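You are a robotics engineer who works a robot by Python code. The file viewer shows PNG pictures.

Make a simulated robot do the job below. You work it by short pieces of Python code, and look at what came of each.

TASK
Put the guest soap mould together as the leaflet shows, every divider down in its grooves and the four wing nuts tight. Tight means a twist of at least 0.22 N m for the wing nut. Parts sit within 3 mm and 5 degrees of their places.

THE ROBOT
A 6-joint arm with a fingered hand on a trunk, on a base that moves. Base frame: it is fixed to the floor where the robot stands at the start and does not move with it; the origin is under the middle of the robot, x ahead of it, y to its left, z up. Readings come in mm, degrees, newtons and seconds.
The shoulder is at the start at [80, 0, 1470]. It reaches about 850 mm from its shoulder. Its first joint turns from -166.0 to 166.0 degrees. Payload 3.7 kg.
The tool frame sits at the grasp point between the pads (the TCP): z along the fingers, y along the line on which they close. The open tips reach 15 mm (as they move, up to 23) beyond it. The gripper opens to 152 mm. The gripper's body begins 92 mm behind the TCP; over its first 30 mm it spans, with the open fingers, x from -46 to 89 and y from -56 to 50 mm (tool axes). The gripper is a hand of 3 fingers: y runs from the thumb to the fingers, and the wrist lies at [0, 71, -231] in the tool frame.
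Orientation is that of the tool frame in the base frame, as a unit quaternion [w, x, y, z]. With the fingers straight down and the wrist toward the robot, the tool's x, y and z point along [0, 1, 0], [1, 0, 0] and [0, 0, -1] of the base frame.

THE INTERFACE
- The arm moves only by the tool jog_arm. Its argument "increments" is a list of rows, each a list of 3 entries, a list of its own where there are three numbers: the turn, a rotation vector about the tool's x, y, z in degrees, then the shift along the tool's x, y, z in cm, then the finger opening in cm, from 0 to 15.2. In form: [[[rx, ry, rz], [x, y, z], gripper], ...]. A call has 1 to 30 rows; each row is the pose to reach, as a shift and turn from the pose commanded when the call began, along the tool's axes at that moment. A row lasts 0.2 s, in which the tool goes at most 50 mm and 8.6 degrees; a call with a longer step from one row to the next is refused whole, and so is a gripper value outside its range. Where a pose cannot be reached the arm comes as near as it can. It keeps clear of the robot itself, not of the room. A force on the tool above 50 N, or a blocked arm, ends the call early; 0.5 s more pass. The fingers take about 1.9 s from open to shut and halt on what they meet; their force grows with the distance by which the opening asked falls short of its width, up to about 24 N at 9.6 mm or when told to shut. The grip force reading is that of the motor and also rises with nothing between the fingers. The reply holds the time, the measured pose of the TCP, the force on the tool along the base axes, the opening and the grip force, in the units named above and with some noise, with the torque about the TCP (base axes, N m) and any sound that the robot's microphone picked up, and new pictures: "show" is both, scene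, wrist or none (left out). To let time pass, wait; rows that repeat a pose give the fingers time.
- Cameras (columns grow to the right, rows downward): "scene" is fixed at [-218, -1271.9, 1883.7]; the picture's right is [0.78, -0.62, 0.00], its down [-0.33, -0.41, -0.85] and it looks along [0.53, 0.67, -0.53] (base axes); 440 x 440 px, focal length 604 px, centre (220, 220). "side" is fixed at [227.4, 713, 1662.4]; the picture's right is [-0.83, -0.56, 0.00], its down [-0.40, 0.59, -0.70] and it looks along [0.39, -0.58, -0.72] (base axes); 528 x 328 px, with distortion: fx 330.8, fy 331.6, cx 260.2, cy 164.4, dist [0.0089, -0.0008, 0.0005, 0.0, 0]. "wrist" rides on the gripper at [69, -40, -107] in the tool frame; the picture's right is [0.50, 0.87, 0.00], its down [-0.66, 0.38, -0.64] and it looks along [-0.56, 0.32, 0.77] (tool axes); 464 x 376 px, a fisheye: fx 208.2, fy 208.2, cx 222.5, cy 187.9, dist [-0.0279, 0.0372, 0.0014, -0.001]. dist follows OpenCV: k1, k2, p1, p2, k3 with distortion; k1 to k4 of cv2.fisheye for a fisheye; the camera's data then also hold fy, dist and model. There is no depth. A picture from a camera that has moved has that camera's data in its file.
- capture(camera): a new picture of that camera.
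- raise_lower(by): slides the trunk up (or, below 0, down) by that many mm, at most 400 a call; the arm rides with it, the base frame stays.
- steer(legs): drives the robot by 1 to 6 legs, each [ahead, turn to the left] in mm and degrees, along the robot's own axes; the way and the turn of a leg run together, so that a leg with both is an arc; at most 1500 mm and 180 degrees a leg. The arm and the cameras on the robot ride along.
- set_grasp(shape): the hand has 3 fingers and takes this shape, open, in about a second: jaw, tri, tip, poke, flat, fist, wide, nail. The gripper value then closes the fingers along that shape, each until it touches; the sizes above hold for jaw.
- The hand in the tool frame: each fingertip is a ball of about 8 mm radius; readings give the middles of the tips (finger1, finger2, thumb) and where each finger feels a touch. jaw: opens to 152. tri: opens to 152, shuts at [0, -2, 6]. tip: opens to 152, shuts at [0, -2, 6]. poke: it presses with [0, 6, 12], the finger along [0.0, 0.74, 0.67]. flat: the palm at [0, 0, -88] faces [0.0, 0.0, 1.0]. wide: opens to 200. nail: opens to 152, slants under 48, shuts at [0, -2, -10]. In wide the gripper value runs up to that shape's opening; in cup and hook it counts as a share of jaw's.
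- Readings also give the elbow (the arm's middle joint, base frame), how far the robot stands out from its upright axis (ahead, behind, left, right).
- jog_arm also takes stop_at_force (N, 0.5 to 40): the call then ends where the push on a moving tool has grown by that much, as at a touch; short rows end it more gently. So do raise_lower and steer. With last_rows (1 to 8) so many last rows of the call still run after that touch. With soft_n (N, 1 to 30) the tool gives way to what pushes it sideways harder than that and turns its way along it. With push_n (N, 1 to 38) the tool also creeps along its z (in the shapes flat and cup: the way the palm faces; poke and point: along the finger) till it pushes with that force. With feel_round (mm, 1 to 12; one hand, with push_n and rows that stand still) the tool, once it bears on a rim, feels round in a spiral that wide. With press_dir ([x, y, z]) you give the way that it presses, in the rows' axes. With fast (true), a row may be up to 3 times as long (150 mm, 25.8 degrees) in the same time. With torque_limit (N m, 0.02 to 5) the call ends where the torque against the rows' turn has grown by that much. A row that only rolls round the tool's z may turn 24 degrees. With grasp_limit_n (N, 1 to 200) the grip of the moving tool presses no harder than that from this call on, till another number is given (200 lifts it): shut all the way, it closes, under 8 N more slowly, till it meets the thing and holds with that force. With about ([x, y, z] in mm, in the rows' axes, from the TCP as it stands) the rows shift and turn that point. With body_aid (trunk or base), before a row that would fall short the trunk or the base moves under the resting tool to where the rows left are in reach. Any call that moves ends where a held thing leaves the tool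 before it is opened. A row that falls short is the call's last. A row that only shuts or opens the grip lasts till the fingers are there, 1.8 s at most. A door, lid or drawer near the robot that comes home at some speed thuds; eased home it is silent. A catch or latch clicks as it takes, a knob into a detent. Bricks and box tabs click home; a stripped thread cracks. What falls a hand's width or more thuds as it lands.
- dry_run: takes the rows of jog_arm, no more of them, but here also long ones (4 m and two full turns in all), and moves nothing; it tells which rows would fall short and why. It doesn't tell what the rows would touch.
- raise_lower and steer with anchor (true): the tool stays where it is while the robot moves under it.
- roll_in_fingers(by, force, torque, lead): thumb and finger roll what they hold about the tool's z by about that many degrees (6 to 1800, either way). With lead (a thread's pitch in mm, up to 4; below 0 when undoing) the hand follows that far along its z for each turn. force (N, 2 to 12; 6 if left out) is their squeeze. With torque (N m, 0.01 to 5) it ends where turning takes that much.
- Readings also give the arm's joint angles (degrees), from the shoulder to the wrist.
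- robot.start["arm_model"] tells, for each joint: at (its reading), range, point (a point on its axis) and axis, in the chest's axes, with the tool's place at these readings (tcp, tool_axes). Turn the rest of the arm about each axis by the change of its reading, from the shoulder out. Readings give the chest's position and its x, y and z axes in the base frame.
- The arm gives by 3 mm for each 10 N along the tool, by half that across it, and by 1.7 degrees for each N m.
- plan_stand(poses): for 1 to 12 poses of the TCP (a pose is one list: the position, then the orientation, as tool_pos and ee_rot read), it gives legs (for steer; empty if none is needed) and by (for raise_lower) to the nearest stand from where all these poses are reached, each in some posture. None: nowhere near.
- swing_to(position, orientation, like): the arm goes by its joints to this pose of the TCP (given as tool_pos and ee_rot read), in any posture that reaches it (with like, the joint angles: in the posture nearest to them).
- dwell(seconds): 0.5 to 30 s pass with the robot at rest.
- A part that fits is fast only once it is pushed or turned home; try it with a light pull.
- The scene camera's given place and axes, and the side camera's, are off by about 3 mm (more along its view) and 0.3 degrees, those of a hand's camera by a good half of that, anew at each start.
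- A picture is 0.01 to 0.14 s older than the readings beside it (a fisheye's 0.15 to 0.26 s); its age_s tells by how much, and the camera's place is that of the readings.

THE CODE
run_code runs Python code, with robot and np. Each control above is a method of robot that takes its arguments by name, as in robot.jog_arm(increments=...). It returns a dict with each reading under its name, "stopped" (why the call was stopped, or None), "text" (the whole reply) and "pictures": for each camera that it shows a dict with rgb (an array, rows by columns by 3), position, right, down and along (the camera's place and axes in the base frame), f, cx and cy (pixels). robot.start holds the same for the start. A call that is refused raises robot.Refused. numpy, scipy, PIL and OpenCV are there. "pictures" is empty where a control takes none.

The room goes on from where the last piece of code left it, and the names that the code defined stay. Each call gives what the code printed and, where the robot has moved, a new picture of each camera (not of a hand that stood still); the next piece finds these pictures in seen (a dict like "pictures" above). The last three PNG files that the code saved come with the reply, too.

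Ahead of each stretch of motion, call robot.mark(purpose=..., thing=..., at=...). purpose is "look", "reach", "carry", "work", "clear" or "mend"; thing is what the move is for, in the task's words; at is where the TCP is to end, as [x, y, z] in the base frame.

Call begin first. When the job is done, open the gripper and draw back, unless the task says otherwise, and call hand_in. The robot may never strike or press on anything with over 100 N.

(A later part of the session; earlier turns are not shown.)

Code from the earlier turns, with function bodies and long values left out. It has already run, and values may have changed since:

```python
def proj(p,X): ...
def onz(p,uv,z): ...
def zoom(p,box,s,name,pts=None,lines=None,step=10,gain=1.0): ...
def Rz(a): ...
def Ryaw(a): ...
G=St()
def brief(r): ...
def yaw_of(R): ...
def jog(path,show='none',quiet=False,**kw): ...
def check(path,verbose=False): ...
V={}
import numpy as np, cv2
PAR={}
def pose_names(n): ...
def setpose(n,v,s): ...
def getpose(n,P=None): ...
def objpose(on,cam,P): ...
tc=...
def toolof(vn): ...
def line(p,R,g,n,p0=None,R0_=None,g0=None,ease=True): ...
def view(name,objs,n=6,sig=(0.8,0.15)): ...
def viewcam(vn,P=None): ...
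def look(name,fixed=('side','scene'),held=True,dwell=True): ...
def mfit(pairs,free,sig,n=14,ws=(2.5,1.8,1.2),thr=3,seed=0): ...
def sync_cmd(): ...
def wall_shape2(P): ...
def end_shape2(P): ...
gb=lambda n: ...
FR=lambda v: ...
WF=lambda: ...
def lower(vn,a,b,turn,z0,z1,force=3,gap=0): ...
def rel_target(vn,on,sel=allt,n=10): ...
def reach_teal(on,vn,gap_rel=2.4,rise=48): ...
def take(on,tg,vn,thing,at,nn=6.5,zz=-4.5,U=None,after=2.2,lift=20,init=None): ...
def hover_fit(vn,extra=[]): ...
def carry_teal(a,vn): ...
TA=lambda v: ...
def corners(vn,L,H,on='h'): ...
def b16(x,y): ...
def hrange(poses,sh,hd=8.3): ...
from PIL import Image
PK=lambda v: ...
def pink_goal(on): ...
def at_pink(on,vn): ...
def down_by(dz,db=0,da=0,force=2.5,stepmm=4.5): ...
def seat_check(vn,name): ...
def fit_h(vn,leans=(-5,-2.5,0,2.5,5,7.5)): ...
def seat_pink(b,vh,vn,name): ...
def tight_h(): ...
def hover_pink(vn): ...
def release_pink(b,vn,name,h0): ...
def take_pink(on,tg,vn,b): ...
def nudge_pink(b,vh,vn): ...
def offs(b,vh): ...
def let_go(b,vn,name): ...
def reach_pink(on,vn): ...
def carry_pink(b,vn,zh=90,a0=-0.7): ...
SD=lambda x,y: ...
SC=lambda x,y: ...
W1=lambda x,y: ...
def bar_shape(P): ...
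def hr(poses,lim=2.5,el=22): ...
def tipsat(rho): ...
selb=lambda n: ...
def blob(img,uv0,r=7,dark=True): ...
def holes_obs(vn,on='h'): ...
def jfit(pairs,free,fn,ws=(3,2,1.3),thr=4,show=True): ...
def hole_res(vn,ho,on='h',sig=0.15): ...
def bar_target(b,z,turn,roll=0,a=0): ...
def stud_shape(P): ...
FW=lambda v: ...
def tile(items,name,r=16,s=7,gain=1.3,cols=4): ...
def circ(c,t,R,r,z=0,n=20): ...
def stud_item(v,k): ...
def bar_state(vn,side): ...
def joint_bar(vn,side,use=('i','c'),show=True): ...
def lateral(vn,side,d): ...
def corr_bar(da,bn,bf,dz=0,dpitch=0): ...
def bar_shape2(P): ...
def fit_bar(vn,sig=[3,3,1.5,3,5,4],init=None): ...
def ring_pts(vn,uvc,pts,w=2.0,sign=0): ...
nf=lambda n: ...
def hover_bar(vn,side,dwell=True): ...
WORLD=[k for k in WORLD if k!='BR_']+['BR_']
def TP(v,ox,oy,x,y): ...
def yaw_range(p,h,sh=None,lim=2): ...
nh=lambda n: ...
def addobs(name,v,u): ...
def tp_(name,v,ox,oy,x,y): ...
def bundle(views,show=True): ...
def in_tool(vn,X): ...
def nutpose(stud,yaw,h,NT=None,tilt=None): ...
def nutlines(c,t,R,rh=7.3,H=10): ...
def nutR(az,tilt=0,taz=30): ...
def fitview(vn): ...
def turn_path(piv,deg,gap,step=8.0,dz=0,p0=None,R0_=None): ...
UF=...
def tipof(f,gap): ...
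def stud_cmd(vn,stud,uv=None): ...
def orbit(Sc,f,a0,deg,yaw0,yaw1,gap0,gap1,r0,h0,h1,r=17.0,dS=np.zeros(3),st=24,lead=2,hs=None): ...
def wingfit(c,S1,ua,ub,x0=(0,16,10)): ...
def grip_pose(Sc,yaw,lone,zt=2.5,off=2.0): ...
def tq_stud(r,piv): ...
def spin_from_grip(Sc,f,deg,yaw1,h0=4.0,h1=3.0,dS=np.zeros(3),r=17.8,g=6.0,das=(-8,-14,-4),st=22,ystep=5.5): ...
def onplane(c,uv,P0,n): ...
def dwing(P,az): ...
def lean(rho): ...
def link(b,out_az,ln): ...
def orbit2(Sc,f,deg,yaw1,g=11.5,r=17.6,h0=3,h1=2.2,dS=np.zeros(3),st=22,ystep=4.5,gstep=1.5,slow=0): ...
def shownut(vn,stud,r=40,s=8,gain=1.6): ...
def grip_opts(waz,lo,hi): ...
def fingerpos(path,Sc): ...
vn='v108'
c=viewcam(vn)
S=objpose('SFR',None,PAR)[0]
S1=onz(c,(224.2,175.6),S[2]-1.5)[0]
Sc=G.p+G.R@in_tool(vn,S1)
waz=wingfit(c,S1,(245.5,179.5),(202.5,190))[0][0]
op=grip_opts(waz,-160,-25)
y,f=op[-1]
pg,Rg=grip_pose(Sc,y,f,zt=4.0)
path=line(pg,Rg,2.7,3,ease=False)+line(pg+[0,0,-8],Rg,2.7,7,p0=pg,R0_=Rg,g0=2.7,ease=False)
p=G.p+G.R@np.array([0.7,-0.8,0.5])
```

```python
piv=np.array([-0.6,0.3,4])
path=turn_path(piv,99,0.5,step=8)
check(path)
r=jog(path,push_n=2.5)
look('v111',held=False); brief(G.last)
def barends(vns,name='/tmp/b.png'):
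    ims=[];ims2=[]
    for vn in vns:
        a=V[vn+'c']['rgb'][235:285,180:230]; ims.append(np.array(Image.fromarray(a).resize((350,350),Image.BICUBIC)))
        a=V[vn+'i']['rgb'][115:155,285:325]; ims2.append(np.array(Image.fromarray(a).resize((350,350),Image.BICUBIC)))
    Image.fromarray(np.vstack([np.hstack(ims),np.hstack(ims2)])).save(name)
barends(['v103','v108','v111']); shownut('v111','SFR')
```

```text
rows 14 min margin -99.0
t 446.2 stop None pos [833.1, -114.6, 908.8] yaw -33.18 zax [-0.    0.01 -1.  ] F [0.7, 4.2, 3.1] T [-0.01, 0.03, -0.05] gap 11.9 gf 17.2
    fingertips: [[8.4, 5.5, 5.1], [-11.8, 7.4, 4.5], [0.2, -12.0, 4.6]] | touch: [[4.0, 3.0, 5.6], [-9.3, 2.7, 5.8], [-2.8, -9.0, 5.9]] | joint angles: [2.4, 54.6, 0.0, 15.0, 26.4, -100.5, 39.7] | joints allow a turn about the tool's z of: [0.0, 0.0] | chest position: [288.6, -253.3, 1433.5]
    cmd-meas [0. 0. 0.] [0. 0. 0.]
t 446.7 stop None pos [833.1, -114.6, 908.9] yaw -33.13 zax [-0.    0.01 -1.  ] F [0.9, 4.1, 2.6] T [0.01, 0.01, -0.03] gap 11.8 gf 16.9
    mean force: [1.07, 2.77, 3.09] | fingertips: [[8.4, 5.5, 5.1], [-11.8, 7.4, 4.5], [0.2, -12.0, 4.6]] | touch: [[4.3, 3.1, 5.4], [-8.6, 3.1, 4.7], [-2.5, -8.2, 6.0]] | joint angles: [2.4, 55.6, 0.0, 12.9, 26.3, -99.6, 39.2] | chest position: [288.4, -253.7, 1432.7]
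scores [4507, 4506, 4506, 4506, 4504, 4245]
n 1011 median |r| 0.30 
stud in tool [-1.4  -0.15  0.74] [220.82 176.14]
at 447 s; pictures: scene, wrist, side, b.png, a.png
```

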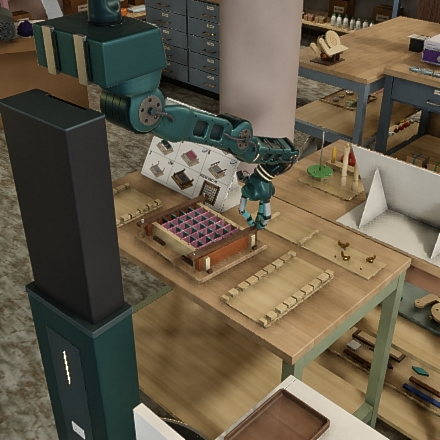

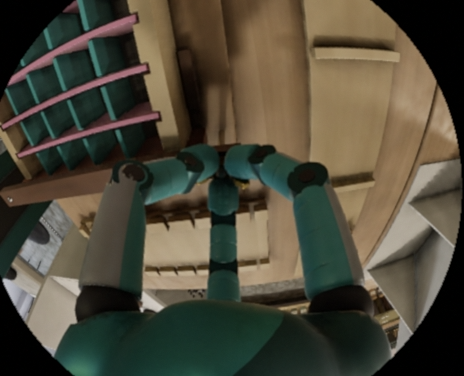

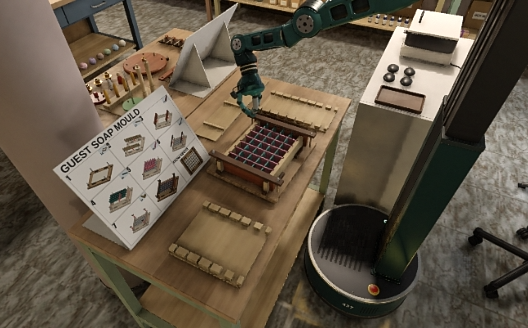

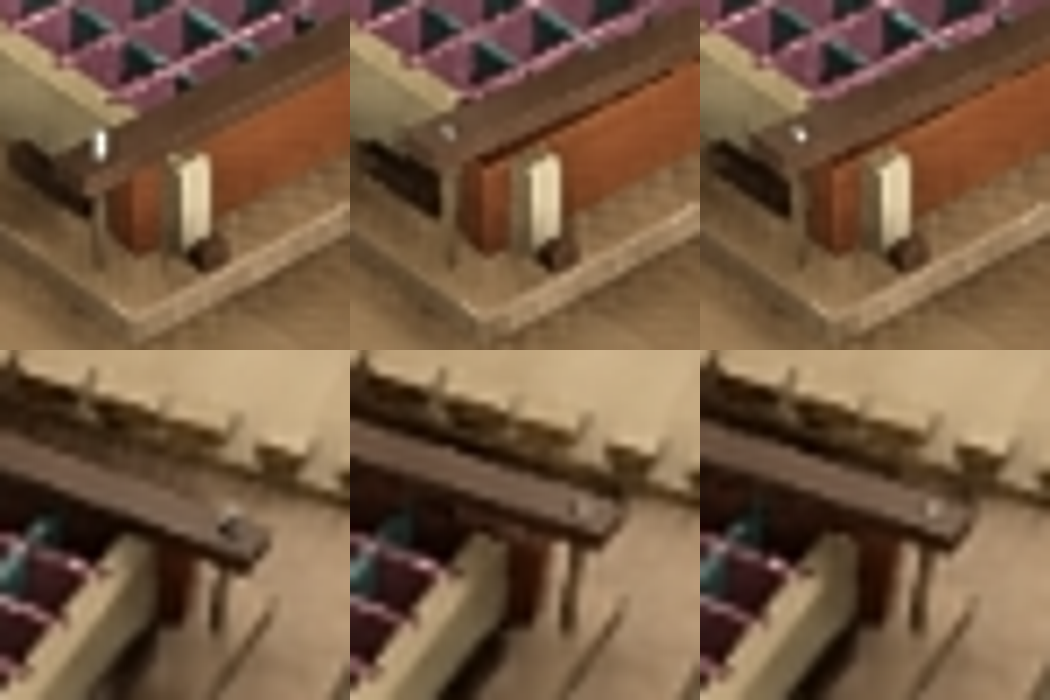

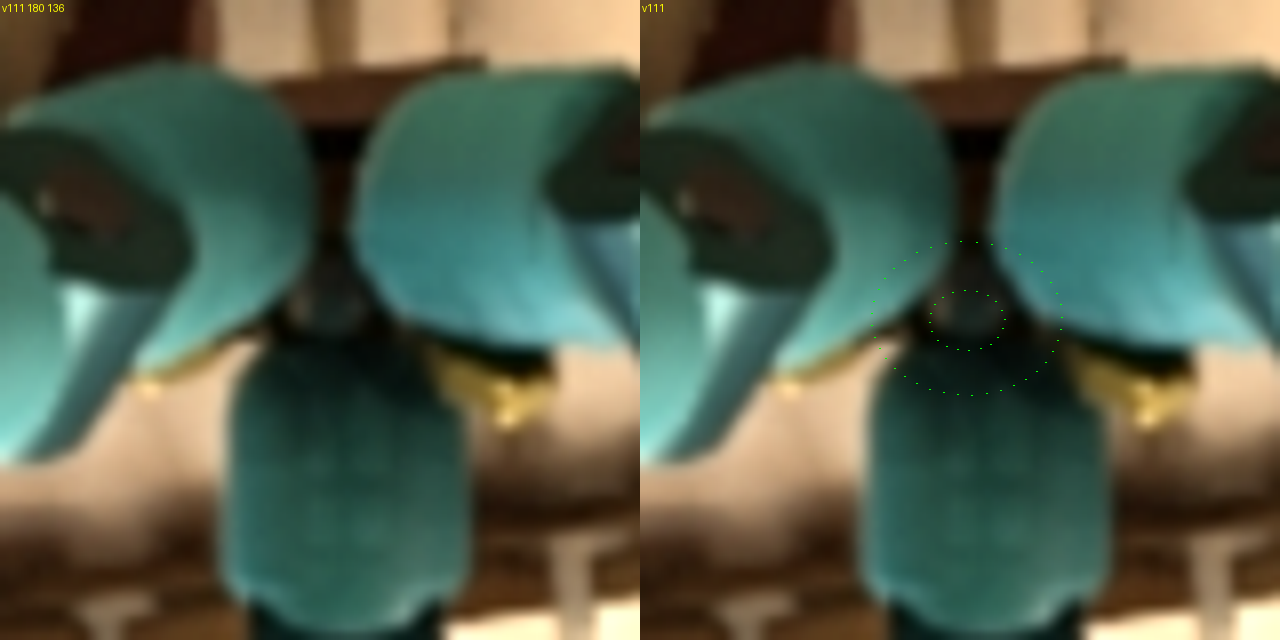

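```python
Sc=stud_cmd('v111','SFR',(221.3,175.0)); print(Sc)
def orbit3(Sc,f,deg,yaw1,start,g=11.5,r=17.6,h0=3,h1=2.2,dS=np.zeros(3),st=22,ystep=4.5,gstep=1.5,slow=0):
    """deg>0 clockwise; start=(p,R,gap)"""
    p0,R0_,g0=start; y0=yaw_of(R0_); b=p0+R0_@tipof(f,g0)-Sc; a0=np.degrees(np.arctan2(b[1],b[0])); r0=np.hypot(*b[:2])
    n=int(np.ceil(abs(deg)/st))+slow; v=np.ones(n); v[:slow*2]=0.5; ss=np.cumsum(v)/v.sum(); out=[]
    ny=max(1,min(n,int(np.ceil(abs(yaw1-y0)/ystep))))
    for i,s in enumerate(ss,1):
        k=min(1,i/2); a=np.radians(a0-deg*s); sy=min(1,i/ny); gg=min(g,g0+gstep*i); R=Ryaw(y0+(yaw1-y0)*sy)
        rr=r0+(r-r0)*k; h=b[2]+(h0+(h1-h0)*s-b[2])*k
        sh=np.tan(np.radians(lean(8+5*gg)))*4*k
        out.append((Sc+dS*sy+[rr*np.cos(a),rr*np.sin(a),h]-R@(tipof(f,gg)+UF[f]*sh),R,gg))
    return out
dS=np.array([0,-1.2,-1.5]); Sc2=Sc+dS
pc=Sc2+[0,0,7.5]
pre=[(G.p+[-1,0,2],G.R.copy(),3.0),(G.p+[-1,0,5],Ryaw(-38),4.4)]+line(pc,Ryaw(-121),4.4,11,p0=G.p+[-1,0,5],R0_=Ryaw(-38),g0=4.4,ease=False)
orb=orbit3(Sc2,'f1',-290,-121,pre[-1],h0=2.2,h1=2.8,slow=1)
m=check(pre[2:]+orb); fingerpos(pre[-1:]+orb,Sc2)
```

```text
[ 832.57 -114.81  908.05]
rows 26 min margin 9.3
4.4 ['f1 r30 az-61 h2', 'f2 r30 az179 h2', 'th r30 az59 h2']
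5.9 ['f1 r23 az-50 h2', 'f2 r44 az159 h2', 'th r50 az72 h2']
7.4 ['f1 r16 az-38 h2', 'f2 r62 az151 h2', 'th r70 az79 h2']
8.9 ['f1 r16 az-16 h2', 'f2 r75 az146 h2', 'th r88 az79 h2']
10.4 ['f1 r17 az4 h2', 'f2 r91 az143 h2', 'th r107 az80 h2']
11.5 ['f1 r18 az24 h2', 'f2 r104 az141 h2', 'th r122 az82 h2']
11.5 ['f1 r18 az45 h2', 'f2 r110 az140 h2', 'th r127 az83 h2']
11.5 ['f1 r18 az65 h2', 'f2 r117 az140 h2', 'th r130 az86 h2']
11.5 ['f1 r18 az85 h2', 'f2 r123 az141 h2', 'th r132 az88 h2']
11.5 ['f1 r18 az105 h3', 'f2 r127 az143 h3', 'th r131 az91 h3']
11.5 ['f1 r18 az125 h3', 'f2 r130 az146 h3', 'th r129 az94 h3']
11.5 ['f1 r18 az145 h3', 'f2 r132 az148 h3', 'th r125 az96 h3']
11.5 ['f1 r18 az165 h3', 'f2 r131 az151 h3', 'th r119 az97 h3']
11.5 ['f1 r18 az-175 h3', 'f2 r128 az154 h3', 'th r113 az98 h3']
11.5 ['f1 r18 az-154 h3', 'f2 r124 az156 h3', 'th r107 az97 h3']
11.5 ['f1 r17 az-133 h3', 'f2 r118 az157 h3', 'th r101 az96 h3']
at 447 s; pictures: none, as the robot has not moved
```

```python
orb=orbit3(Sc2,'f1',-290,-121,pre[-1],h0=2.2,h1=2.8,slow=2,gstep=1.1,g=11,r=17.8)
m=check(pre[2:]+orb); assert m>3
robot.mark(purpose='mend',thing='first wing nut',at=[float(x) for x in orb[-1][0]])
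jog(pre)
r=jog(orb,stop_at_force=7)
look('v112',held=False); brief(G.last)
barends(['v103','v111','v112']); shownut('v112','SFR')
```

```text
rows 27 min margin 9.3
t 449.8 stop None pos [832.3, -116.5, 915.7] yaw -121.21 zax [-0.   -0.01 -1.  ] F [0.0, 0.3, 0.4] T [0.04, 0.03, 0.0] gap 43.1 gf 0.1
    fingertips: [[26.2, 15.2, 5.5], [-25.3, 14.7, 6.0], [0.3, -30.0, 6.0]] | joint angles: [3.1, 23.7, 0.0, 76.4, 30.5, -74.5, 127.9] | joints allow a turn about the tool's z of: [30.0, -90.0] | chest position: [289.1, -254.6, 1433.3]
    cmd-meas [ 0.27  0.49 -1.65] [ 0.47 -0.01  0.21]
t 453.5 stop stopped in row 9: the force on the tool changed by as much as was asked; the commanded pose now lies on the row's line, as far along as the tool got pos [819.4, -46.2, 915.2] yaw -120.60 zax [ 0.01 -0.01 -1.  ] F [0.6, 1.5, 1.0] T [-0.02, -0.02, 0.11] gap 107.8 gf 0.0
    fingertips: [[47.8, 27.9, 6.1], [-54.6, 30.6, 7.2], [0.8, -63.2, 5.8]] | touch: [[49.2, 36.3, 2.2], -, -] | joint angles: [-6.3, 24.3, 0.0, 75.4, 26.4, -70.0, 135.6] | joints allow a turn about the tool's z of: [30.0, -80.0] | chest position: [288.9, -254.6, 1433.3] | stopped in row 9: the force on the tool changed by as much as was asked; the commanded pose now lies on the row's line, as far along as the tool got
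    cmd-meas [0. 0. 0.] [0. 0. 0.]
t 454.1 stop None pos [819.8, -45.1, 913.8] yaw -120.85 zax [-0.   -0.01 -1.  ] F [0.3, 1.6, -0.7] T [-0.04, 0.03, 0.07] gap 106.7 gf 0.1
    mean force: [0.97, 1.54, 0.76] | fingertips: [[51.4, 29.4, 7.0], [-54.6, 30.6, 7.2], [0.8, -63.2, 5.8]] | touch: [[53.3, 38.3, 0.1], -, -] | joint angles: [-6.2, 24.5, 0.0, 74.8, 26.6, -69.7, 135.8] | chest position: [289.7, -253.6, 1434.0]
scores [4321, 4311, 4309, 4307, 4306, 4305]
n 1126 median |r| 0.36 
stud in tool [46.47 53.24  5.59] [325.03 155.21]
at 454 s; pictures: scene, wrist, side, b.png, a.png
```

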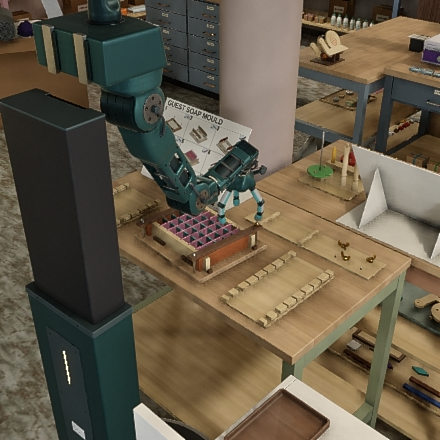

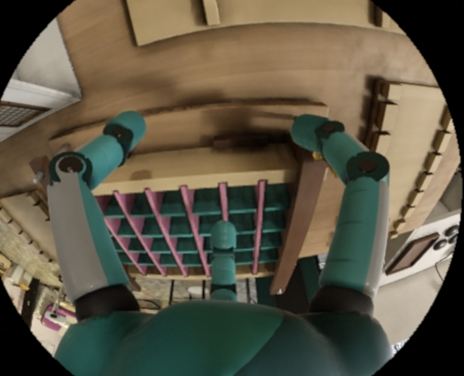

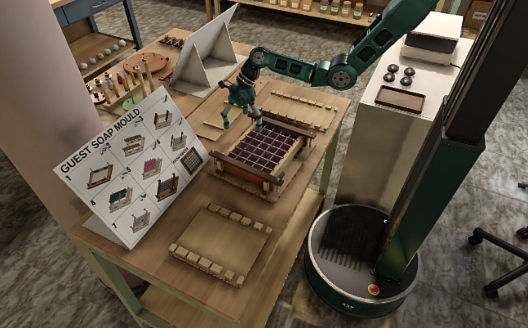

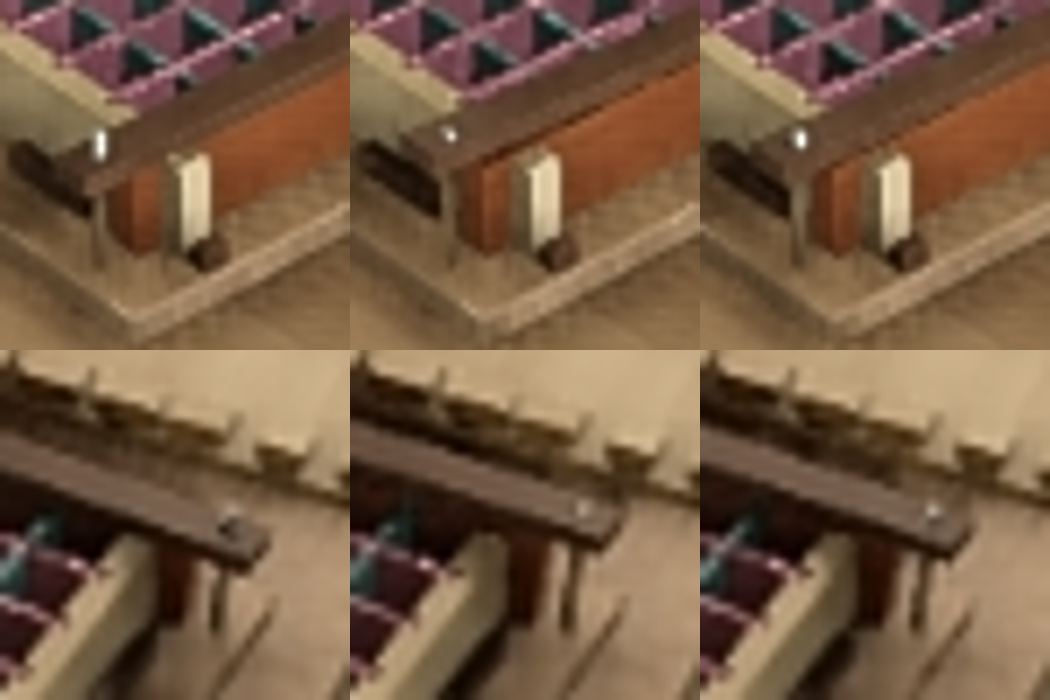

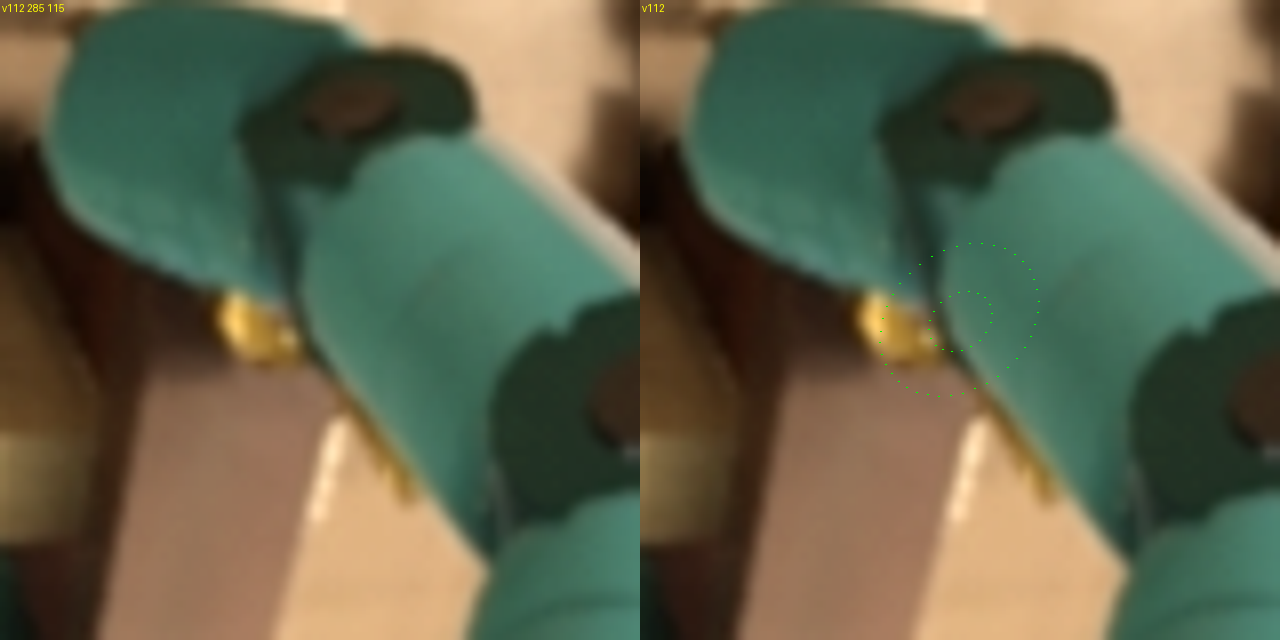

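```python
vn='v112'; c=viewcam(vn); S=objpose('SFR',None,PAR)[0]
for az in range(180,300,15):
    d=np.array([np.cos(np.radians(az)),np.sin(np.radians(az)),0]); print(az,proj(c,S+d*14+[0,0,8.5])[0].round(1),proj(c,S+d*17+[0,0,4])[0].round(1))
pt,Rt_=toolof(vn); b=pt+Rt_@np.array([51.4,29.4,7.0])-S; print('ball',b,np.hypot(*b[:2]),np.degrees(np.arctan2(b[1],b[0])))
b=pt+Rt_@np.array([53.3,38.3,0.1])-S; print('touch',b,np.hypot(*b[:2]),np.degrees(np.arctan2(b[1],b[0])))
fingerpos(orb[4:10],Sc2); print([o[0].round(1) for o in orb[4:10]])
zoom(V[vn],(290,110,370,200),9,'/tmp/a.png',gain=1.6)
```

```text
180 [324.5 179.3] [321.  178.7]
195 [329.1 178.7] [326.5 178.1]
210 [333.8 177.1] [332.  176.2]
225 [338.1 174.5] [337.1 173.2]
240 [342.  171.2] [341.6 169.2]
255 [345.1 167.1] [345.2 164.4]
270 [347.2 162.7] [347.7 159.2]
285 [348.3 158.1] [348.9 153.7]
ball [16.46 17.93 -1.58] 24.337580865651432 47.448058969587244
touch [13.54  9.37  5.4 ] 16.463277571539162 34.68555118608912
9.9 ['f1 r17 az5 h2', 'f2 r86 az142 h2', 'th r103 az79 h2']
11 ['f1 r18 az25 h2', 'f2 r100 az141 h2', 'th r118 az81 h2']
11 ['f1 r18 az45 h2', 'f2 r106 az140 h2', 'th r123 az83 h2']
11 ['f1 r18 az66 h2', 'f2 r113 az140 h2', 'th r126 az86 h2']
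11 ['f1 r19 az86 h2', 'f2 r119 az141 h2', 'th r128 az89 h2']
11 ['f1 r19 az105 h3', 'f2 r123 az143 h3', 'th r127 az91 h3']
[array([821.9, -64.3, 914.9]), array([818.1, -53.5, 914.9]), array([814.7, -48.1, 915. ]), array([809.6, -44.2, 915. ]), array([803.5, -42.4, 915.1]), array([797.1, -42.9, 915.1])]
at 454 s; pictures: a.png
```

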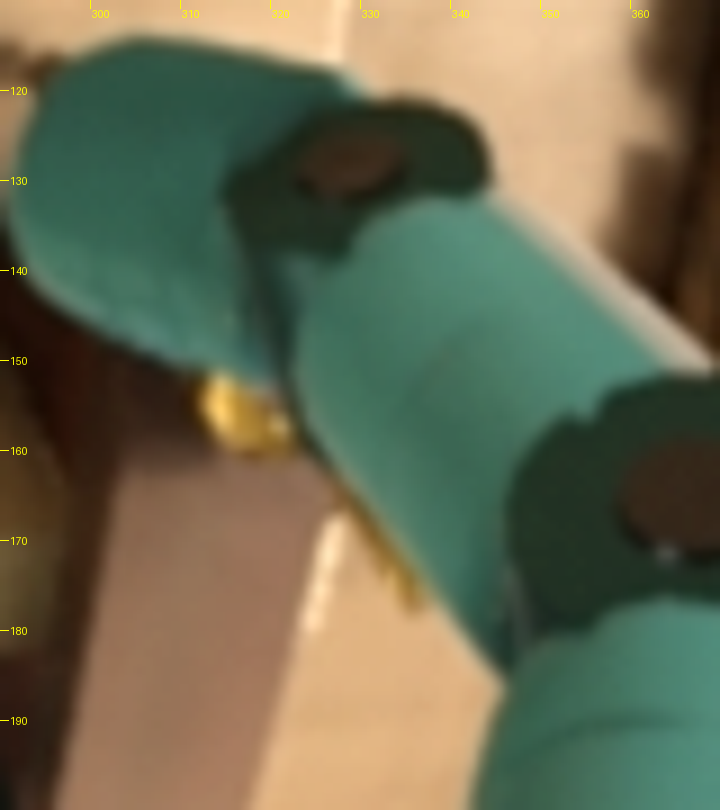

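```python
t_,R_=getpose('base')
def barlift(vn,ref='v103',b=-124,a0=-100,a1=-20):
    out=[]
    for cam in 'ci':
        c=viewcam(ref+cam); 
        A=np.linspace(a0,a1,60)
        res=[]
        # profile across the bar's top face, warped by a tilt about the far wall end
        def samp(img,d):
            pts=np.array([[a,b+y,55+d*(109.6-a)/233.6] for a in A for y in np.linspace(-11-3*(cam=='i'),11+3*(cam=='c'),14)])
            uv=proj(c,pts@R_.T+t_)-0.5
            return np.concatenate([cv2.remap(img[...,k].astype(np.float32),uv[:,0:1].astype(np.float32),uv[:,1:2].astype(np.float32),cv2.INTER_CUBIC).reshape(60,14).mean(0) for k in range(3)])
        r0=samp(V[ref+cam]['rgb'],0)
        ds=np.arange(-4,18,0.25); e=[np.var(samp(V[vn+cam]['rgb'],d)-r0) for d in ds]
        out.append((float(ds[np.argmin(e)]),round(float(min(e)))))
    return out
for vn in ('v93','v101','v104','v105','v106','v108','v111','v112'): print(vn,barlift(vn))
```

```text
v93 [(-0.25, 0), (0.0, 1)]
v101 [(0.0, 4), (0.0, 1)]
v104 [(-0.5, 1), (0.0, 0)]
v105 [(8.5, 6), (8.0, 29)]
v106 [(7.5, 9), (8.25, 26)]
v108 [(10.0, 16), (10.25, 30)]
v111 [(8.75, 9), (9.0, 26)]
v112 [(6.5, 3), (5.25, 22)]
at 454 s; pictures: none, as the robot has not moved
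```

```python
Sc=stud_cmd('v112','SFR'); print(Sc); G.gap=10.8
orb=orbit3(Sc,'f1',-212,-121,(G.p,G.R,G.gap),h0=2.6,h1=2.8,slow=1,gstep=1.1,g=10.8,r=15.6,st=20)
# leave the wing's end before drawing in
for i,dr in enumerate((4.0,4.5,1.5)):
    p,R,g=orb[i]; b=p+R@tipof('f1',g)-Sc; b[2]=0; orb[i]=(p+b/np.linalg.norm(b)*dr,R,g)
m=check(orb); fingerpos(orb,Sc); assert m>3
r=jog(orb,stop_at_force=7)
look('v113',held=False); brief(G.last)
print(barlift('v113')); shownut('v113','SFR')
```

```text
[ 832.33 -115.75  910.55]
rows 12 min margin 33.6
10.8 ['f1 r24 az52 h1', 'f2 r107 az136 h1', 'th r127 az83 h1']
10.8 ['f1 r21 az64 h3', 'f2 r111 az138 h3', 'th r126 az85 h3']
10.8 ['f1 r18 az82 h3', 'f2 r116 az141 h3', 'th r125 az88 h3']
10.8 ['f1 r17 az100 h3', 'f2 r119 az143 h3', 'th r124 az91 h3']
10.8 ['f1 r17 az119 h3', 'f2 r122 az145 h3', 'th r122 az93 h3']
10.8 ['f1 r17 az137 h3', 'f2 r124 az147 h3', 'th r119 az95 h3']
10.8 ['f1 r16 az155 h3', 'f2 r124 az150 h3', 'th r115 az96 h3']
10.8 ['f1 r16 az173 h3', 'f2 r122 az152 h3', 'th r110 az97 h3']
10.8 ['f1 r16 az-168 h3', 'f2 r119 az154 h3', 'th r105 az97 h3']
10.8 ['f1 r16 az-149 h3', 'f2 r115 az156 h3', 'th r100 az97 h3']
10.8 ['f1 r15 az-129 h3', 'f2 r111 az157 h3', 'th r96 az95 h3']
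10.8 ['f1 r15 az-109 h3', 'f2 r105 az157 h3', 'th r93 az92 h3']
t 455.5 stop stopped in row 4: the force on the tool changed by as much as was asked; the commanded pose now lies on the row's line, as far along as the tool got pos [811.0, -43.8, 918.6] yaw -121.10 zax [-0.    0.01 -1.  ] F [0.4, 0.1, -0.1] T [-0.04, 0.0, 0.03] gap 109.4 gf 0.1
    fingertips: [[54.9, 32.3, 5.6], [-54.6, 30.6, 7.2], [0.0, -62.4, 5.5]] | touch: [[55.1, 40.5, 2.7], -, -] | joint angles: [-6.6, 22.9, 0.0, 78.3, 26.9, -70.9, 137.1] | joints allow a turn about the tool's z of: [20.0, -100.0] | chest position: [289.7, -253.5, 1433.5] | stopped in row 4: the force on the tool changed by as much as was asked; the commanded pose now lies on the row's line, as far along as the tool got
    cmd-meas [0. 0. 0.] [0. 0. 0.]
t 456.0 stop None pos [811.0, -43.8, 918.3] yaw -121.21 zax [-0.  0. -1.] F [1.9, -0.1, 0.8] T [-0.04, 0.0, 0.1] gap 109.0 gf 0.0
    mean force: [1.26, 0.67, 0.36] | fingertips: [[54.2, 30.7, 5.9], [-54.6, 30.6, 7.2], [-0.2, -62.9, 5.9]] | touch: [[55.3, 40.5, 2.2], -, -] | joint angles: [-6.7, 22.8, 0.0, 78.4, 26.6, -70.7, 137.5] | chest position: [289.9, -253.3, 1433.5]
[(4.75, 4), (6.0, 16)]
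scores [4937, 4929, 4875, 4854, 4822, 4074]
n 1241 median |r| 0.33 
stud in tool [55.07 56.49  7.66] [334.75 146.91]
at 456 s; pictures: scene, wrist, side, a.png
```

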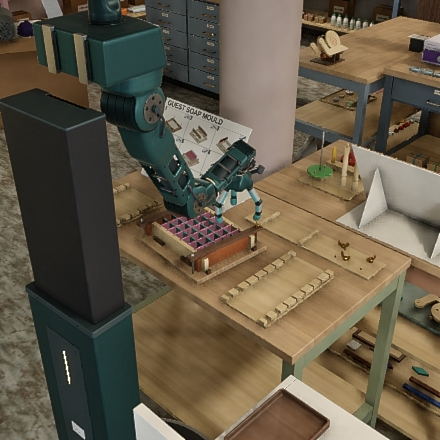

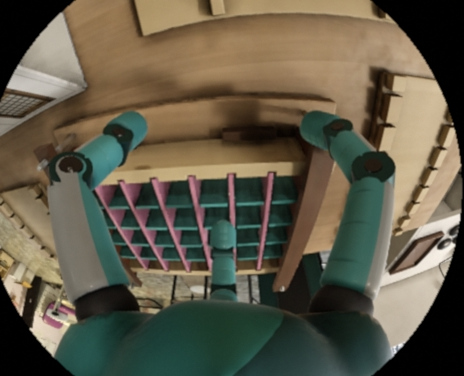

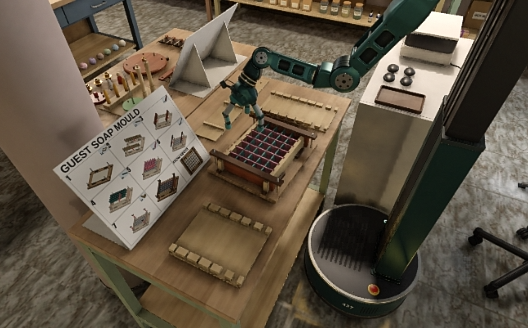

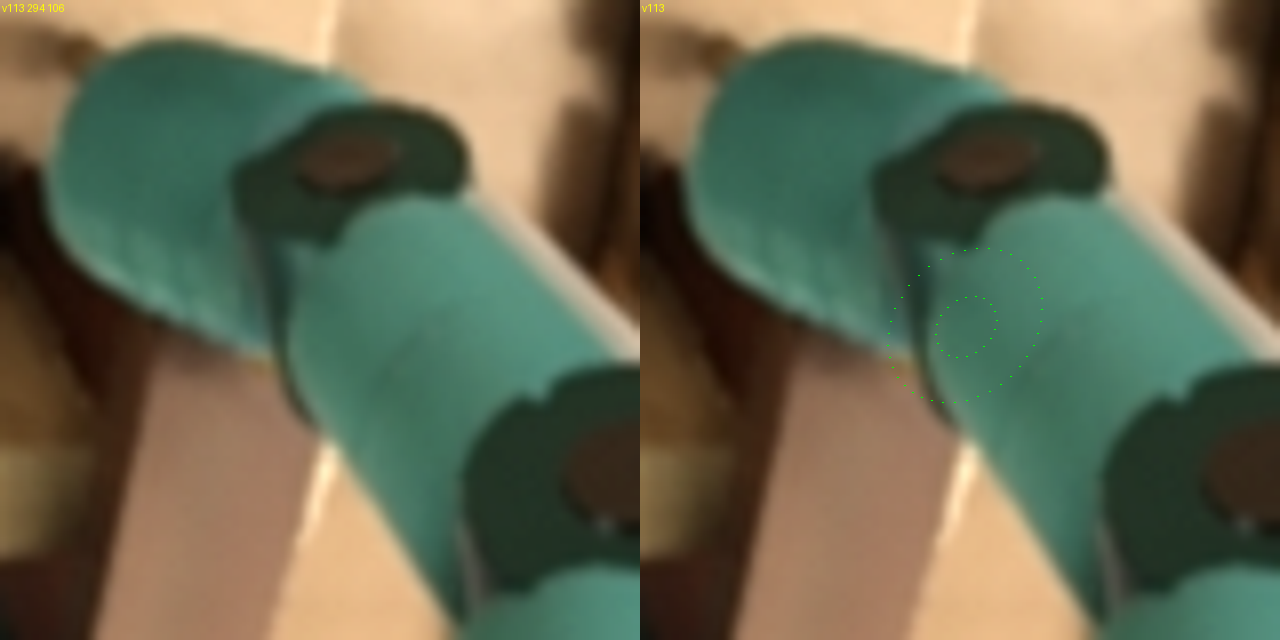

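```python
def shift_of(vn,ref,cam,pts,r=7):
    out=[]
    c=viewcam(ref+cam)
    for a in pts:
        uv=proj(c,t_+R_@np.array(a,float))[0]; x,y=int(uv[0]),int(uv[1])
        A=cv2.cvtColor(V[ref+cam]['rgb'],cv2.COLOR_RGB2GRAY).astype(np.float32); B=cv2.cvtColor(V[vn+cam]['rgb'],cv2.COLOR_RGB2GRAY).astype(np.float32)
        Tm=A[y-r:y+r,x-r:x+r]; best_=None
        for dx in np.arange(-3,3.01,0.2):
            for dy in np.arange(-3,3.01,0.2):
                P=cv2.getRectSubPix(B,(2*r,2*r),(x-0.5+dx,y-0.5+dy)); e=np.var(P-Tm)
                if best_ is None or e<best_[0]: best_=(e,dx,dy)
        X=t_+R_@np.array(a,float); d=onz(c,uv+best_[1:],X[2])[0]-X
        out.append(d[:2].round(1).tolist())
    return out
for vn in ('v103','v108','v111','v112','v113'):
    print(vn,shift_of(vn,'v93','i',[(-135,140,0),(135,140,0),(-100,100,45),(-135,-140,0)]),shift_of(vn,'v93','c',[(-135,-140,0),(135,-140,0),(-135,140,0)]))
Image.fromarray(np.hstack([cv2.resize(V[v+'i']['rgb'][100:215,195:330],None,fx=5,fy=5,interpolation=cv2.INTER_CUBIC) for v in('v93','v113')])).save('/tmp/a.png')
```

```text
v103 [[-0.3, 1.7], [0.6, -0.7], [-0.5, -0.4], [-0.0, 0.0]] [[-0.0, -0.0], [-0.0, -0.0], [-2.2, -1.2]]
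v108 [[-0.3, 1.7], [0.1, -1.1], [-0.5, -0.4], [4.9, -12.7]] [[0.1, 1.1], [-0.0, -0.0], [-2.8, -2.1]]
v111 [[-0.0, 0.0], [0.1, -1.1], [-0.0, 0.0], [3.4, -9.7]] [[0.1, 1.1], [-0.0, -0.0], [0.6, 1.0]]
v112 [[-0.0, 0.0], [0.7, -1.9], [-0.0, 0.0], [1.4, -4.3]] [[0.7, 1.9], [-0.0, -0.0], [0.5, -0.4]]
v113 [[-0.1, -1.0], [0.7, -1.9], [-0.5, -0.4], [-2.8, -5.8]] [[-4.8, 0.2], [-4.9, -4.6], [-0.6, -1.0]]
at 456 s; pictures: a.png
```

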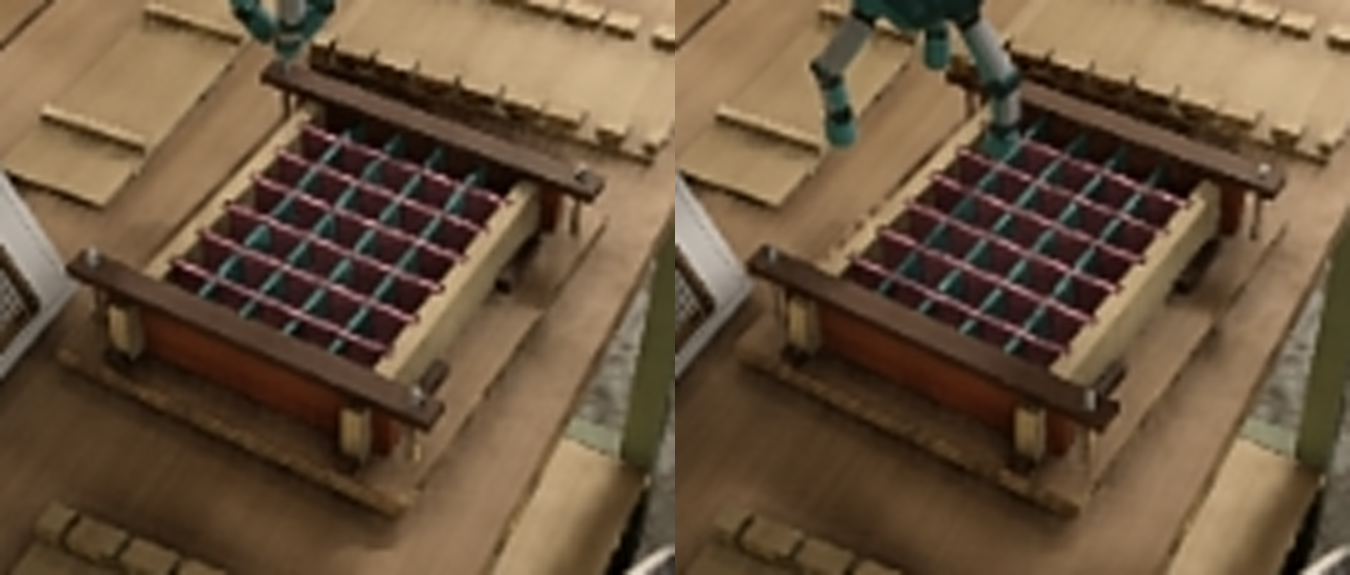

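```python
print(pose_names('base'),[round(PAR[k],2) for k in pose_names('base')],[round(PAR[k],2) for k in pose_names('Vv113')],[round(PAR[k],2) for k in pose_names('Vv112')])
Sc=stud_cmd('v113','SFR'); print('Sc',Sc)
def refit_base(vn):
    nm=pose_names('base'); old=[PAR[k] for k in nm]
    setpose('base',old,[6,6,.01,.01,.01,2])
    prs=[]
    for cam in 'ic': prs+=FW(vn+cam)+[(vn+cam,'base')]+[(vn+cam,k,lambda n:n.startswith('top')) for k in WORLD if k[0]=='P']
    mfit(prs,[nm[0],nm[1],nm[5]],[2.5,2.5,.6],n=10,thr=4)
    new=[PAR[k] for k in nm]; print(np.round(old,2),np.round(new,2)); return old,new
old,new=refit_base('v103')
ref_fit=np.array(new)-np.array(old); setpose('base',old,[6,6,.01,.01,.01,2])
old,new=refit_base('v113')
print(np.array(new)-np.array(old)-ref_fit)
```

```text
['base.x', 'base.y', 'base.z', 'base.rx', 'base.ry', 'base.rz'] [np.float64(700.46), np.float64(1.21), np.float64(840.64), np.float64(0.0), np.float64(0.0), np.float64(3.68)] [np.float64(0.12), np.float64(4.68), np.float64(-1.38), np.float64(0.18), np.float64(0.17), np.float64(1.23)] [np.float64(-2.3), np.float64(2.16), np.float64(-1.95), np.float64(0.03), np.float64(-0.09), np.float64(0.04)]
Sc [ 828.96 -120.57  910.37]
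scores [3570, 3563, 3544, 3543, 3541, 3535, 3535, 3534, 3534, 3534]
n 1020 median |r| 0.40 base.x=699.93(0.07)  base.y=1.56(0.12)  base.rz=3.59(0.04)
[700.46   1.21 840.64   0.     0.     3.68] [699.93   1.56 840.64   0.     0.     3.59]
scores [3828, 3768, 3711, 3673, 3671, 3658, 3656, 3625, 3620, 3617]
n 1072 median |r| 0.41 base.x=697.84(0.07)  base.y=0.33(0.12)  base.rz=2.54(0.05)
[700.46   1.21 840.64   0.     0.     3.68] [697.84   0.33 840.64   0.     0.     2.54]
[-2.09 -1.23  0.    0.    0.   -1.05]
at 456 s; pictures: none, as the robot has not moved
```

```python
OLDB=(t_.copy(),R_.copy())
setpose('base',[698.37,-0.02,840.64,0,0,2.63],[1,1,.3,.1,.1,.2])
def barlift(vn,ref='v103',b=-124,a0=-100,a1=-20):
    out=[]; cur=getpose('base')
    for cam in 'ci':
        c=viewcam(ref+cam); A=np.linspace(a0,a1,60)
        def samp(img,d,tr):
            pts=np.array([[a,b+y,55+d*(109.6-a)/233.6] for a in A for y in np.linspace(-11-3*(cam=='i'),11+3*(cam=='c'),14)])
            uv=proj(c,pts@tr[1].T+tr[0])-0.5
            return np.concatenate([cv2.remap(img[...,k].astype(np.float32),uv[:,0:1].astype(np.float32),uv[:,1:2].astype(np.float32),cv2.INTER_CUBIC).reshape(60,14).mean(0) for k in range(3)])
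        r0=samp(V[ref+cam]['rgb'],0,OLDB)
        ds=np.arange(-4,18,0.25); e=[np.var(samp(V[vn+cam]['rgb'],d,cur)-r0) for d in ds]
        out.append((float(ds[np.argmin(e)]),round(float(min(e)))))
    return out
print(barlift('v113'))
op=grip_opts(57,-160,-25); print(op)
y,f=[o for o in op if -110<o[0]<-70][0]
pg,Rg=grip_pose(Sc,y,f,zt=5.0,off=1.2)
u=np.array([np.cos(np.radians(57)),np.sin(np.radians(57)),0])
def fpose(Sc,f,r,az,h,y,g):
    R=Ryaw(y); return (Sc+[r*np.cos(np.radians(az)),r*np.sin(np.radians(az)),h]-R@tipof(f,g),R,g)
path=[fpose(Sc,'f1',31,55,2,-121,10.6),fpose(Sc,'f1',33,42,2,-117,9.6),fpose(Sc,'f1',33,25,2,-112,8.4),fpose(Sc,'f1',32,7,1.5,-107,7.2),fpose(Sc,'f1',31,-10,1,-102,6.0),fpose(Sc,'f1',29,-23,0,-97,4.8),(pg,Rg,3.8)]
fingerpos(path,Sc); m=check(path); assert m>3
robot.mark(purpose='mend',thing='first wing nut',at=[float(x) for x in pg])
r=jog(path)
look('v114',held=False); brief(G.last); print(barlift('v114')); shownut('v114','SFR')
```

```text
[(4.75, 5), (6.0, 16)]
[(-33.0, 'th'), (-93.0, 'f1'), (-153.0, 'f2')]
10.6 ['f1 r31 az55 h2', 'f2 r108 az132 h2', 'th r132 az81 h2']
9.6 ['f1 r33 az42 h2', 'f2 r91 az133 h2', 'th r121 az81 h2']
8.4 ['f1 r33 az25 h2', 'f2 r68 az137 h2', 'th r101 az80 h2']
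7.2 ['f1 r32 az7 h2', 'f2 r49 az148 h2', 'th r80 az79 h2']
6.0 ['f1 r31 az-10 h1', 'f2 r35 az166 h1', 'th r58 az80 h1']
4.8 ['f1 r29 az-23 h0', 'f2 r29 az-171 h0', 'th r40 az83 h0']
3.8 ['f1 r26 az-33 h-1', 'f2 r28 az-155 h-1', 'th r28 az89 h-1']
rows 7 min margin 25.6
t 457.8 stop None pos [827.1, -119.7, 915.7] yaw -93.67 zax [-0.  0. -1.] F [0.3, 0.1, 1.2] T [0.03, -0.06, 0.02] gap 40.2 gf 0.0
    fingertips: [[23.3, 12.8, 5.4], [-22.6, 12.2, 5.0], [0.3, -25.5, 5.0]] | joint angles: [5.6, 28.8, 0.0, 67.9, 39.5, -89.3, 101.7] | joints allow a turn about the tool's z of: [60.0, -70.0] | chest position: [289.5, -253.6, 1433.5]
    cmd-meas [ 0.85 -0.21 -0.33] [-0.12 -0.23  0.67]
t 458.3 stop None pos [826.9, -119.5, 915.7] yaw -93.78 zax [-0.01  0.   -1.  ] F [0.6, 0.6, -0.1] T [-0.01, -0.02, -0.02] gap 37.4 gf 0.1
    mean force: [0.37, 0.21, -0.04] | fingertips: [[24.2, 13.9, 5.3], [-22.9, 14.0, 7.4], [-0.3, -27.1, 6.1]] | joint angles: [5.5, 28.8, 0.0, 67.8, 39.5, -89.2, 101.9] | chest position: [289.4, -253.5, 1433.5]
[(4.75, 3), (6.0, 13)]
scores [3541, 3541, 3540, 3540, 3529, 2729]
n 946 median |r| 0.35 
stud in tool [ 0.8  -0.12  7.42] [222.59 167.77]
at 458 s; pictures: scene, wrist, side, a.png
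```

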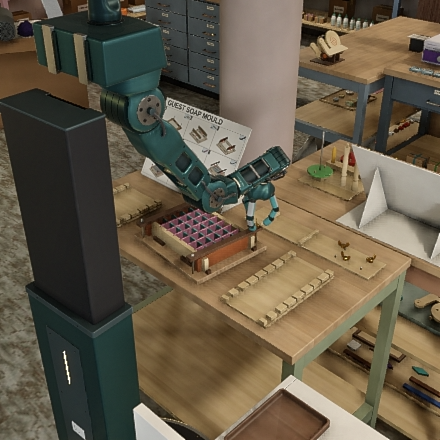

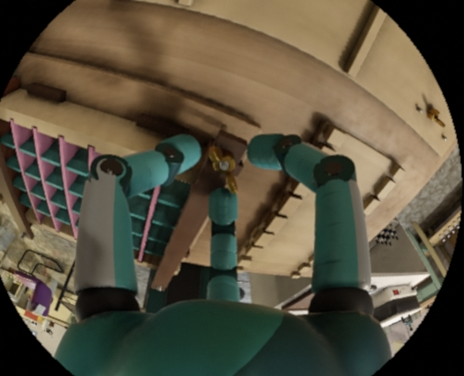

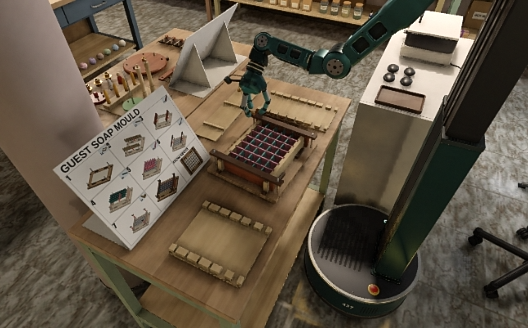

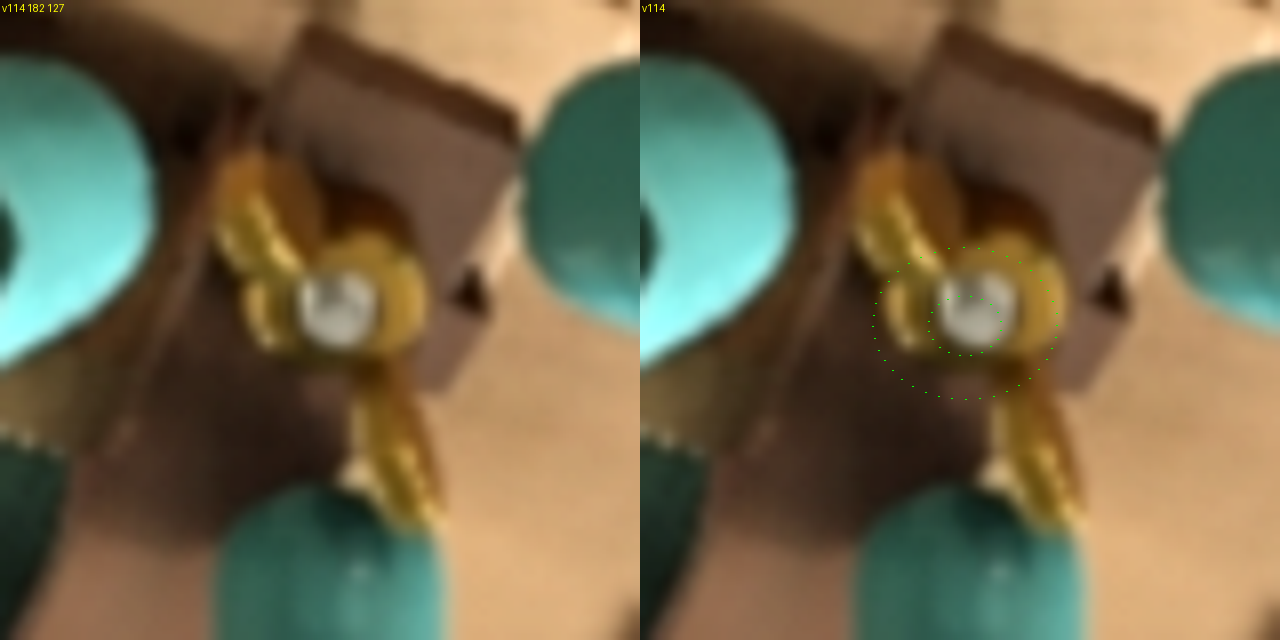

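```python
def down_close(Sc,y,f,zt=1.0,off=1.2,g=0.6,n=4):
    pg,Rg=grip_pose(Sc,y,f,zt=zt,off=off)
    r=jog(line(pg,Rg,2.7,n,ease=False),stop_at_force=3.5)
    r=jog([(G.p.copy(),G.R.copy(),g)]*4)
    return r
Sc=stud_cmd('v114','SFR',(224.3,167.3)); print(Sc)
r=down_close(Sc,-93.5,'f1')
piv=UF['f1']*1.2+[0,0,4]
path=turn_path(piv,56,0.6,step=8); m=check(path)
if m>1 and r['grip_force']>10:
    r=jog(path,push_n=2)
    look('v115',held=False); brief(G.last); print(barlift('v115')); shownut('v115','SFR'); barends(['v103','v114','v115'])
```

```text
[ 829.6  -120.67  907.95]
t 459.9 stop stopped in row 4: the force on the tool changed by as much as was asked; the commanded pose now lies on the row's line, as far along as the tool got pos [825.8, -119.8, 909.6] yaw -93.78 zax [-0.01  0.   -1.  ] F [-1.5, 1.1, 1.8] T [-0.04, 0.03, -0.03] gap 24.7 gf 5.0
    fingertips: [[15.1, 7.9, 3.4], [-11.9, 7.7, 4.4], [-0.6, -17.0, 4.2]] | touch: [[6.8, 5.2, 4.7], [-7.6, 10.6, 3.3], -] | joint angles: [5.5, 28.8, 0.0, 66.3, 39.5, -88.1, 101.2] | joints allow a turn about the tool's z of: [60.0, -60.0] | chest position: [288.6, -253.9, 1434.0] | stopped in row 4: the force on the tool changed by as much as was asked; the commanded pose now lies on the row's line, as far along as the tool got
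    cmd-meas [0. 0. 0.] [0. 0. 0.]
t 461.4 stop None pos [825.6, -120.0, 911.1] yaw -93.78 zax [-0. -0. -1.] F [-4.8, 1.9, 5.2] T [0.03, 0.0, -0.03] gap 18.5 gf 5.9
    mean force: [-3.98, 1.7, 2.37] | fingertips: [[11.7, 7.7, 4.1], [-11.8, 7.5, 3.3], [-0.8, -14.2, 3.5]] | touch: [[7.0, 6.2, 5.5], [-6.9, 9.2, 5.1], [5.9, -9.3, 3.5]] | joint angles: [5.2, 28.6, 0.0, 67.0, 39.1, -88.1, 101.3] | joints allow a turn about the tool's z of: [60.0, -60.0] | chest position: [287.8, -253.4, 1434.1]
    cmd-meas [ 0.2  0.2 -1.5] [ 0.25  0.57 -0.  ]
rows 8 min margin 8.0
at 461 s; pictures: scene, wrist, side
```

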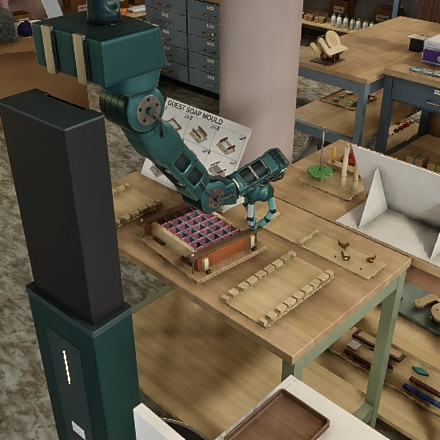

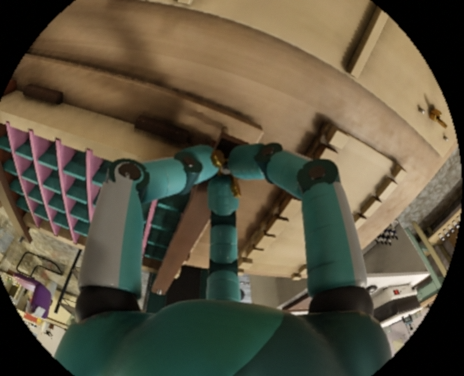

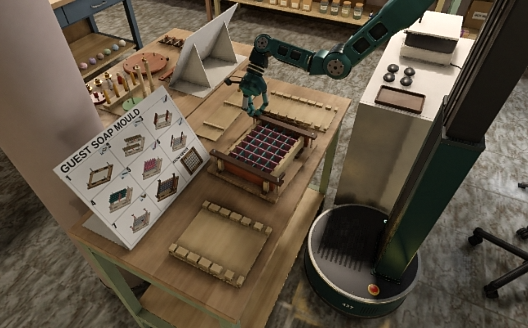

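```python
p0=G.p+[-0.6,0.2,0]
path=[(p0,G.R.copy(),0.6)]+turn_path(piv,56,0.6,step=8,p0=p0); m=check(path); assert m>1
r=jog(path,push_n=2)
look('v115',held=False); brief(G.last); print(barlift('v115')); shownut('v115','SFR'); barends(['v103','v114','v115'])
```

```text
rows 9 min margin 7.8
t 463.7 stop None pos [825.9, -120.8, 911.5] yaw -37.95 zax [-0.   -0.01 -1.  ] F [-3.5, 1.2, 1.2] T [0.07, -0.01, -0.01] gap 20.1 gf 8.3
    fingertips: [[12.4, 7.5, 3.0], [-11.0, 6.3, 4.1], [0.4, -13.3, 3.1]] | touch: [[8.3, 5.8, 6.1], [-5.4, 8.7, 4.0], [5.0, -9.0, 3.5]] | joint angles: [2.9, 45.5, 0.0, 35.0, 28.7, -108.3, 49.0] | joints allow a turn about the tool's z of: [120.0, -10.0] | chest position: [288.1, -253.7, 1434.1]
    cmd-meas [0. 0. 0.] [0. 0. 0.]
t 464.2 stop None pos [825.8, -120.8, 911.4] yaw -37.90 zax [-0.01 -0.01 -1.  ] F [-4.5, 1.3, 1.3] T [0.05, -0.01, -0.02] gap 20.8 gf 7.9
    mean force: [-3.79, 0.18, 1.68] | fingertips: [[12.4, 7.5, 3.0], [-11.0, 6.3, 4.1], [0.4, -13.3, 3.1]] | touch: [[8.1, 5.4, 6.0], [-5.6, 10.1, 3.7], [5.4, -8.8, 3.8]] | joint angles: [2.9, 45.6, 0.0, 34.8, 28.6, -108.3, 49.0] | chest position: [288.3, -253.6, 1434.1]
[(4.5, 3), (6.0, 16)]
scores [4672, 4670, 4665, 4658, 4656, 4501]
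n 1035 median |r| 0.26 
stud in tool [2.89 1.16 2.07] [225.95 171.01]
at 464 s; pictures: scene, wrist, side, a.png, b.png
```

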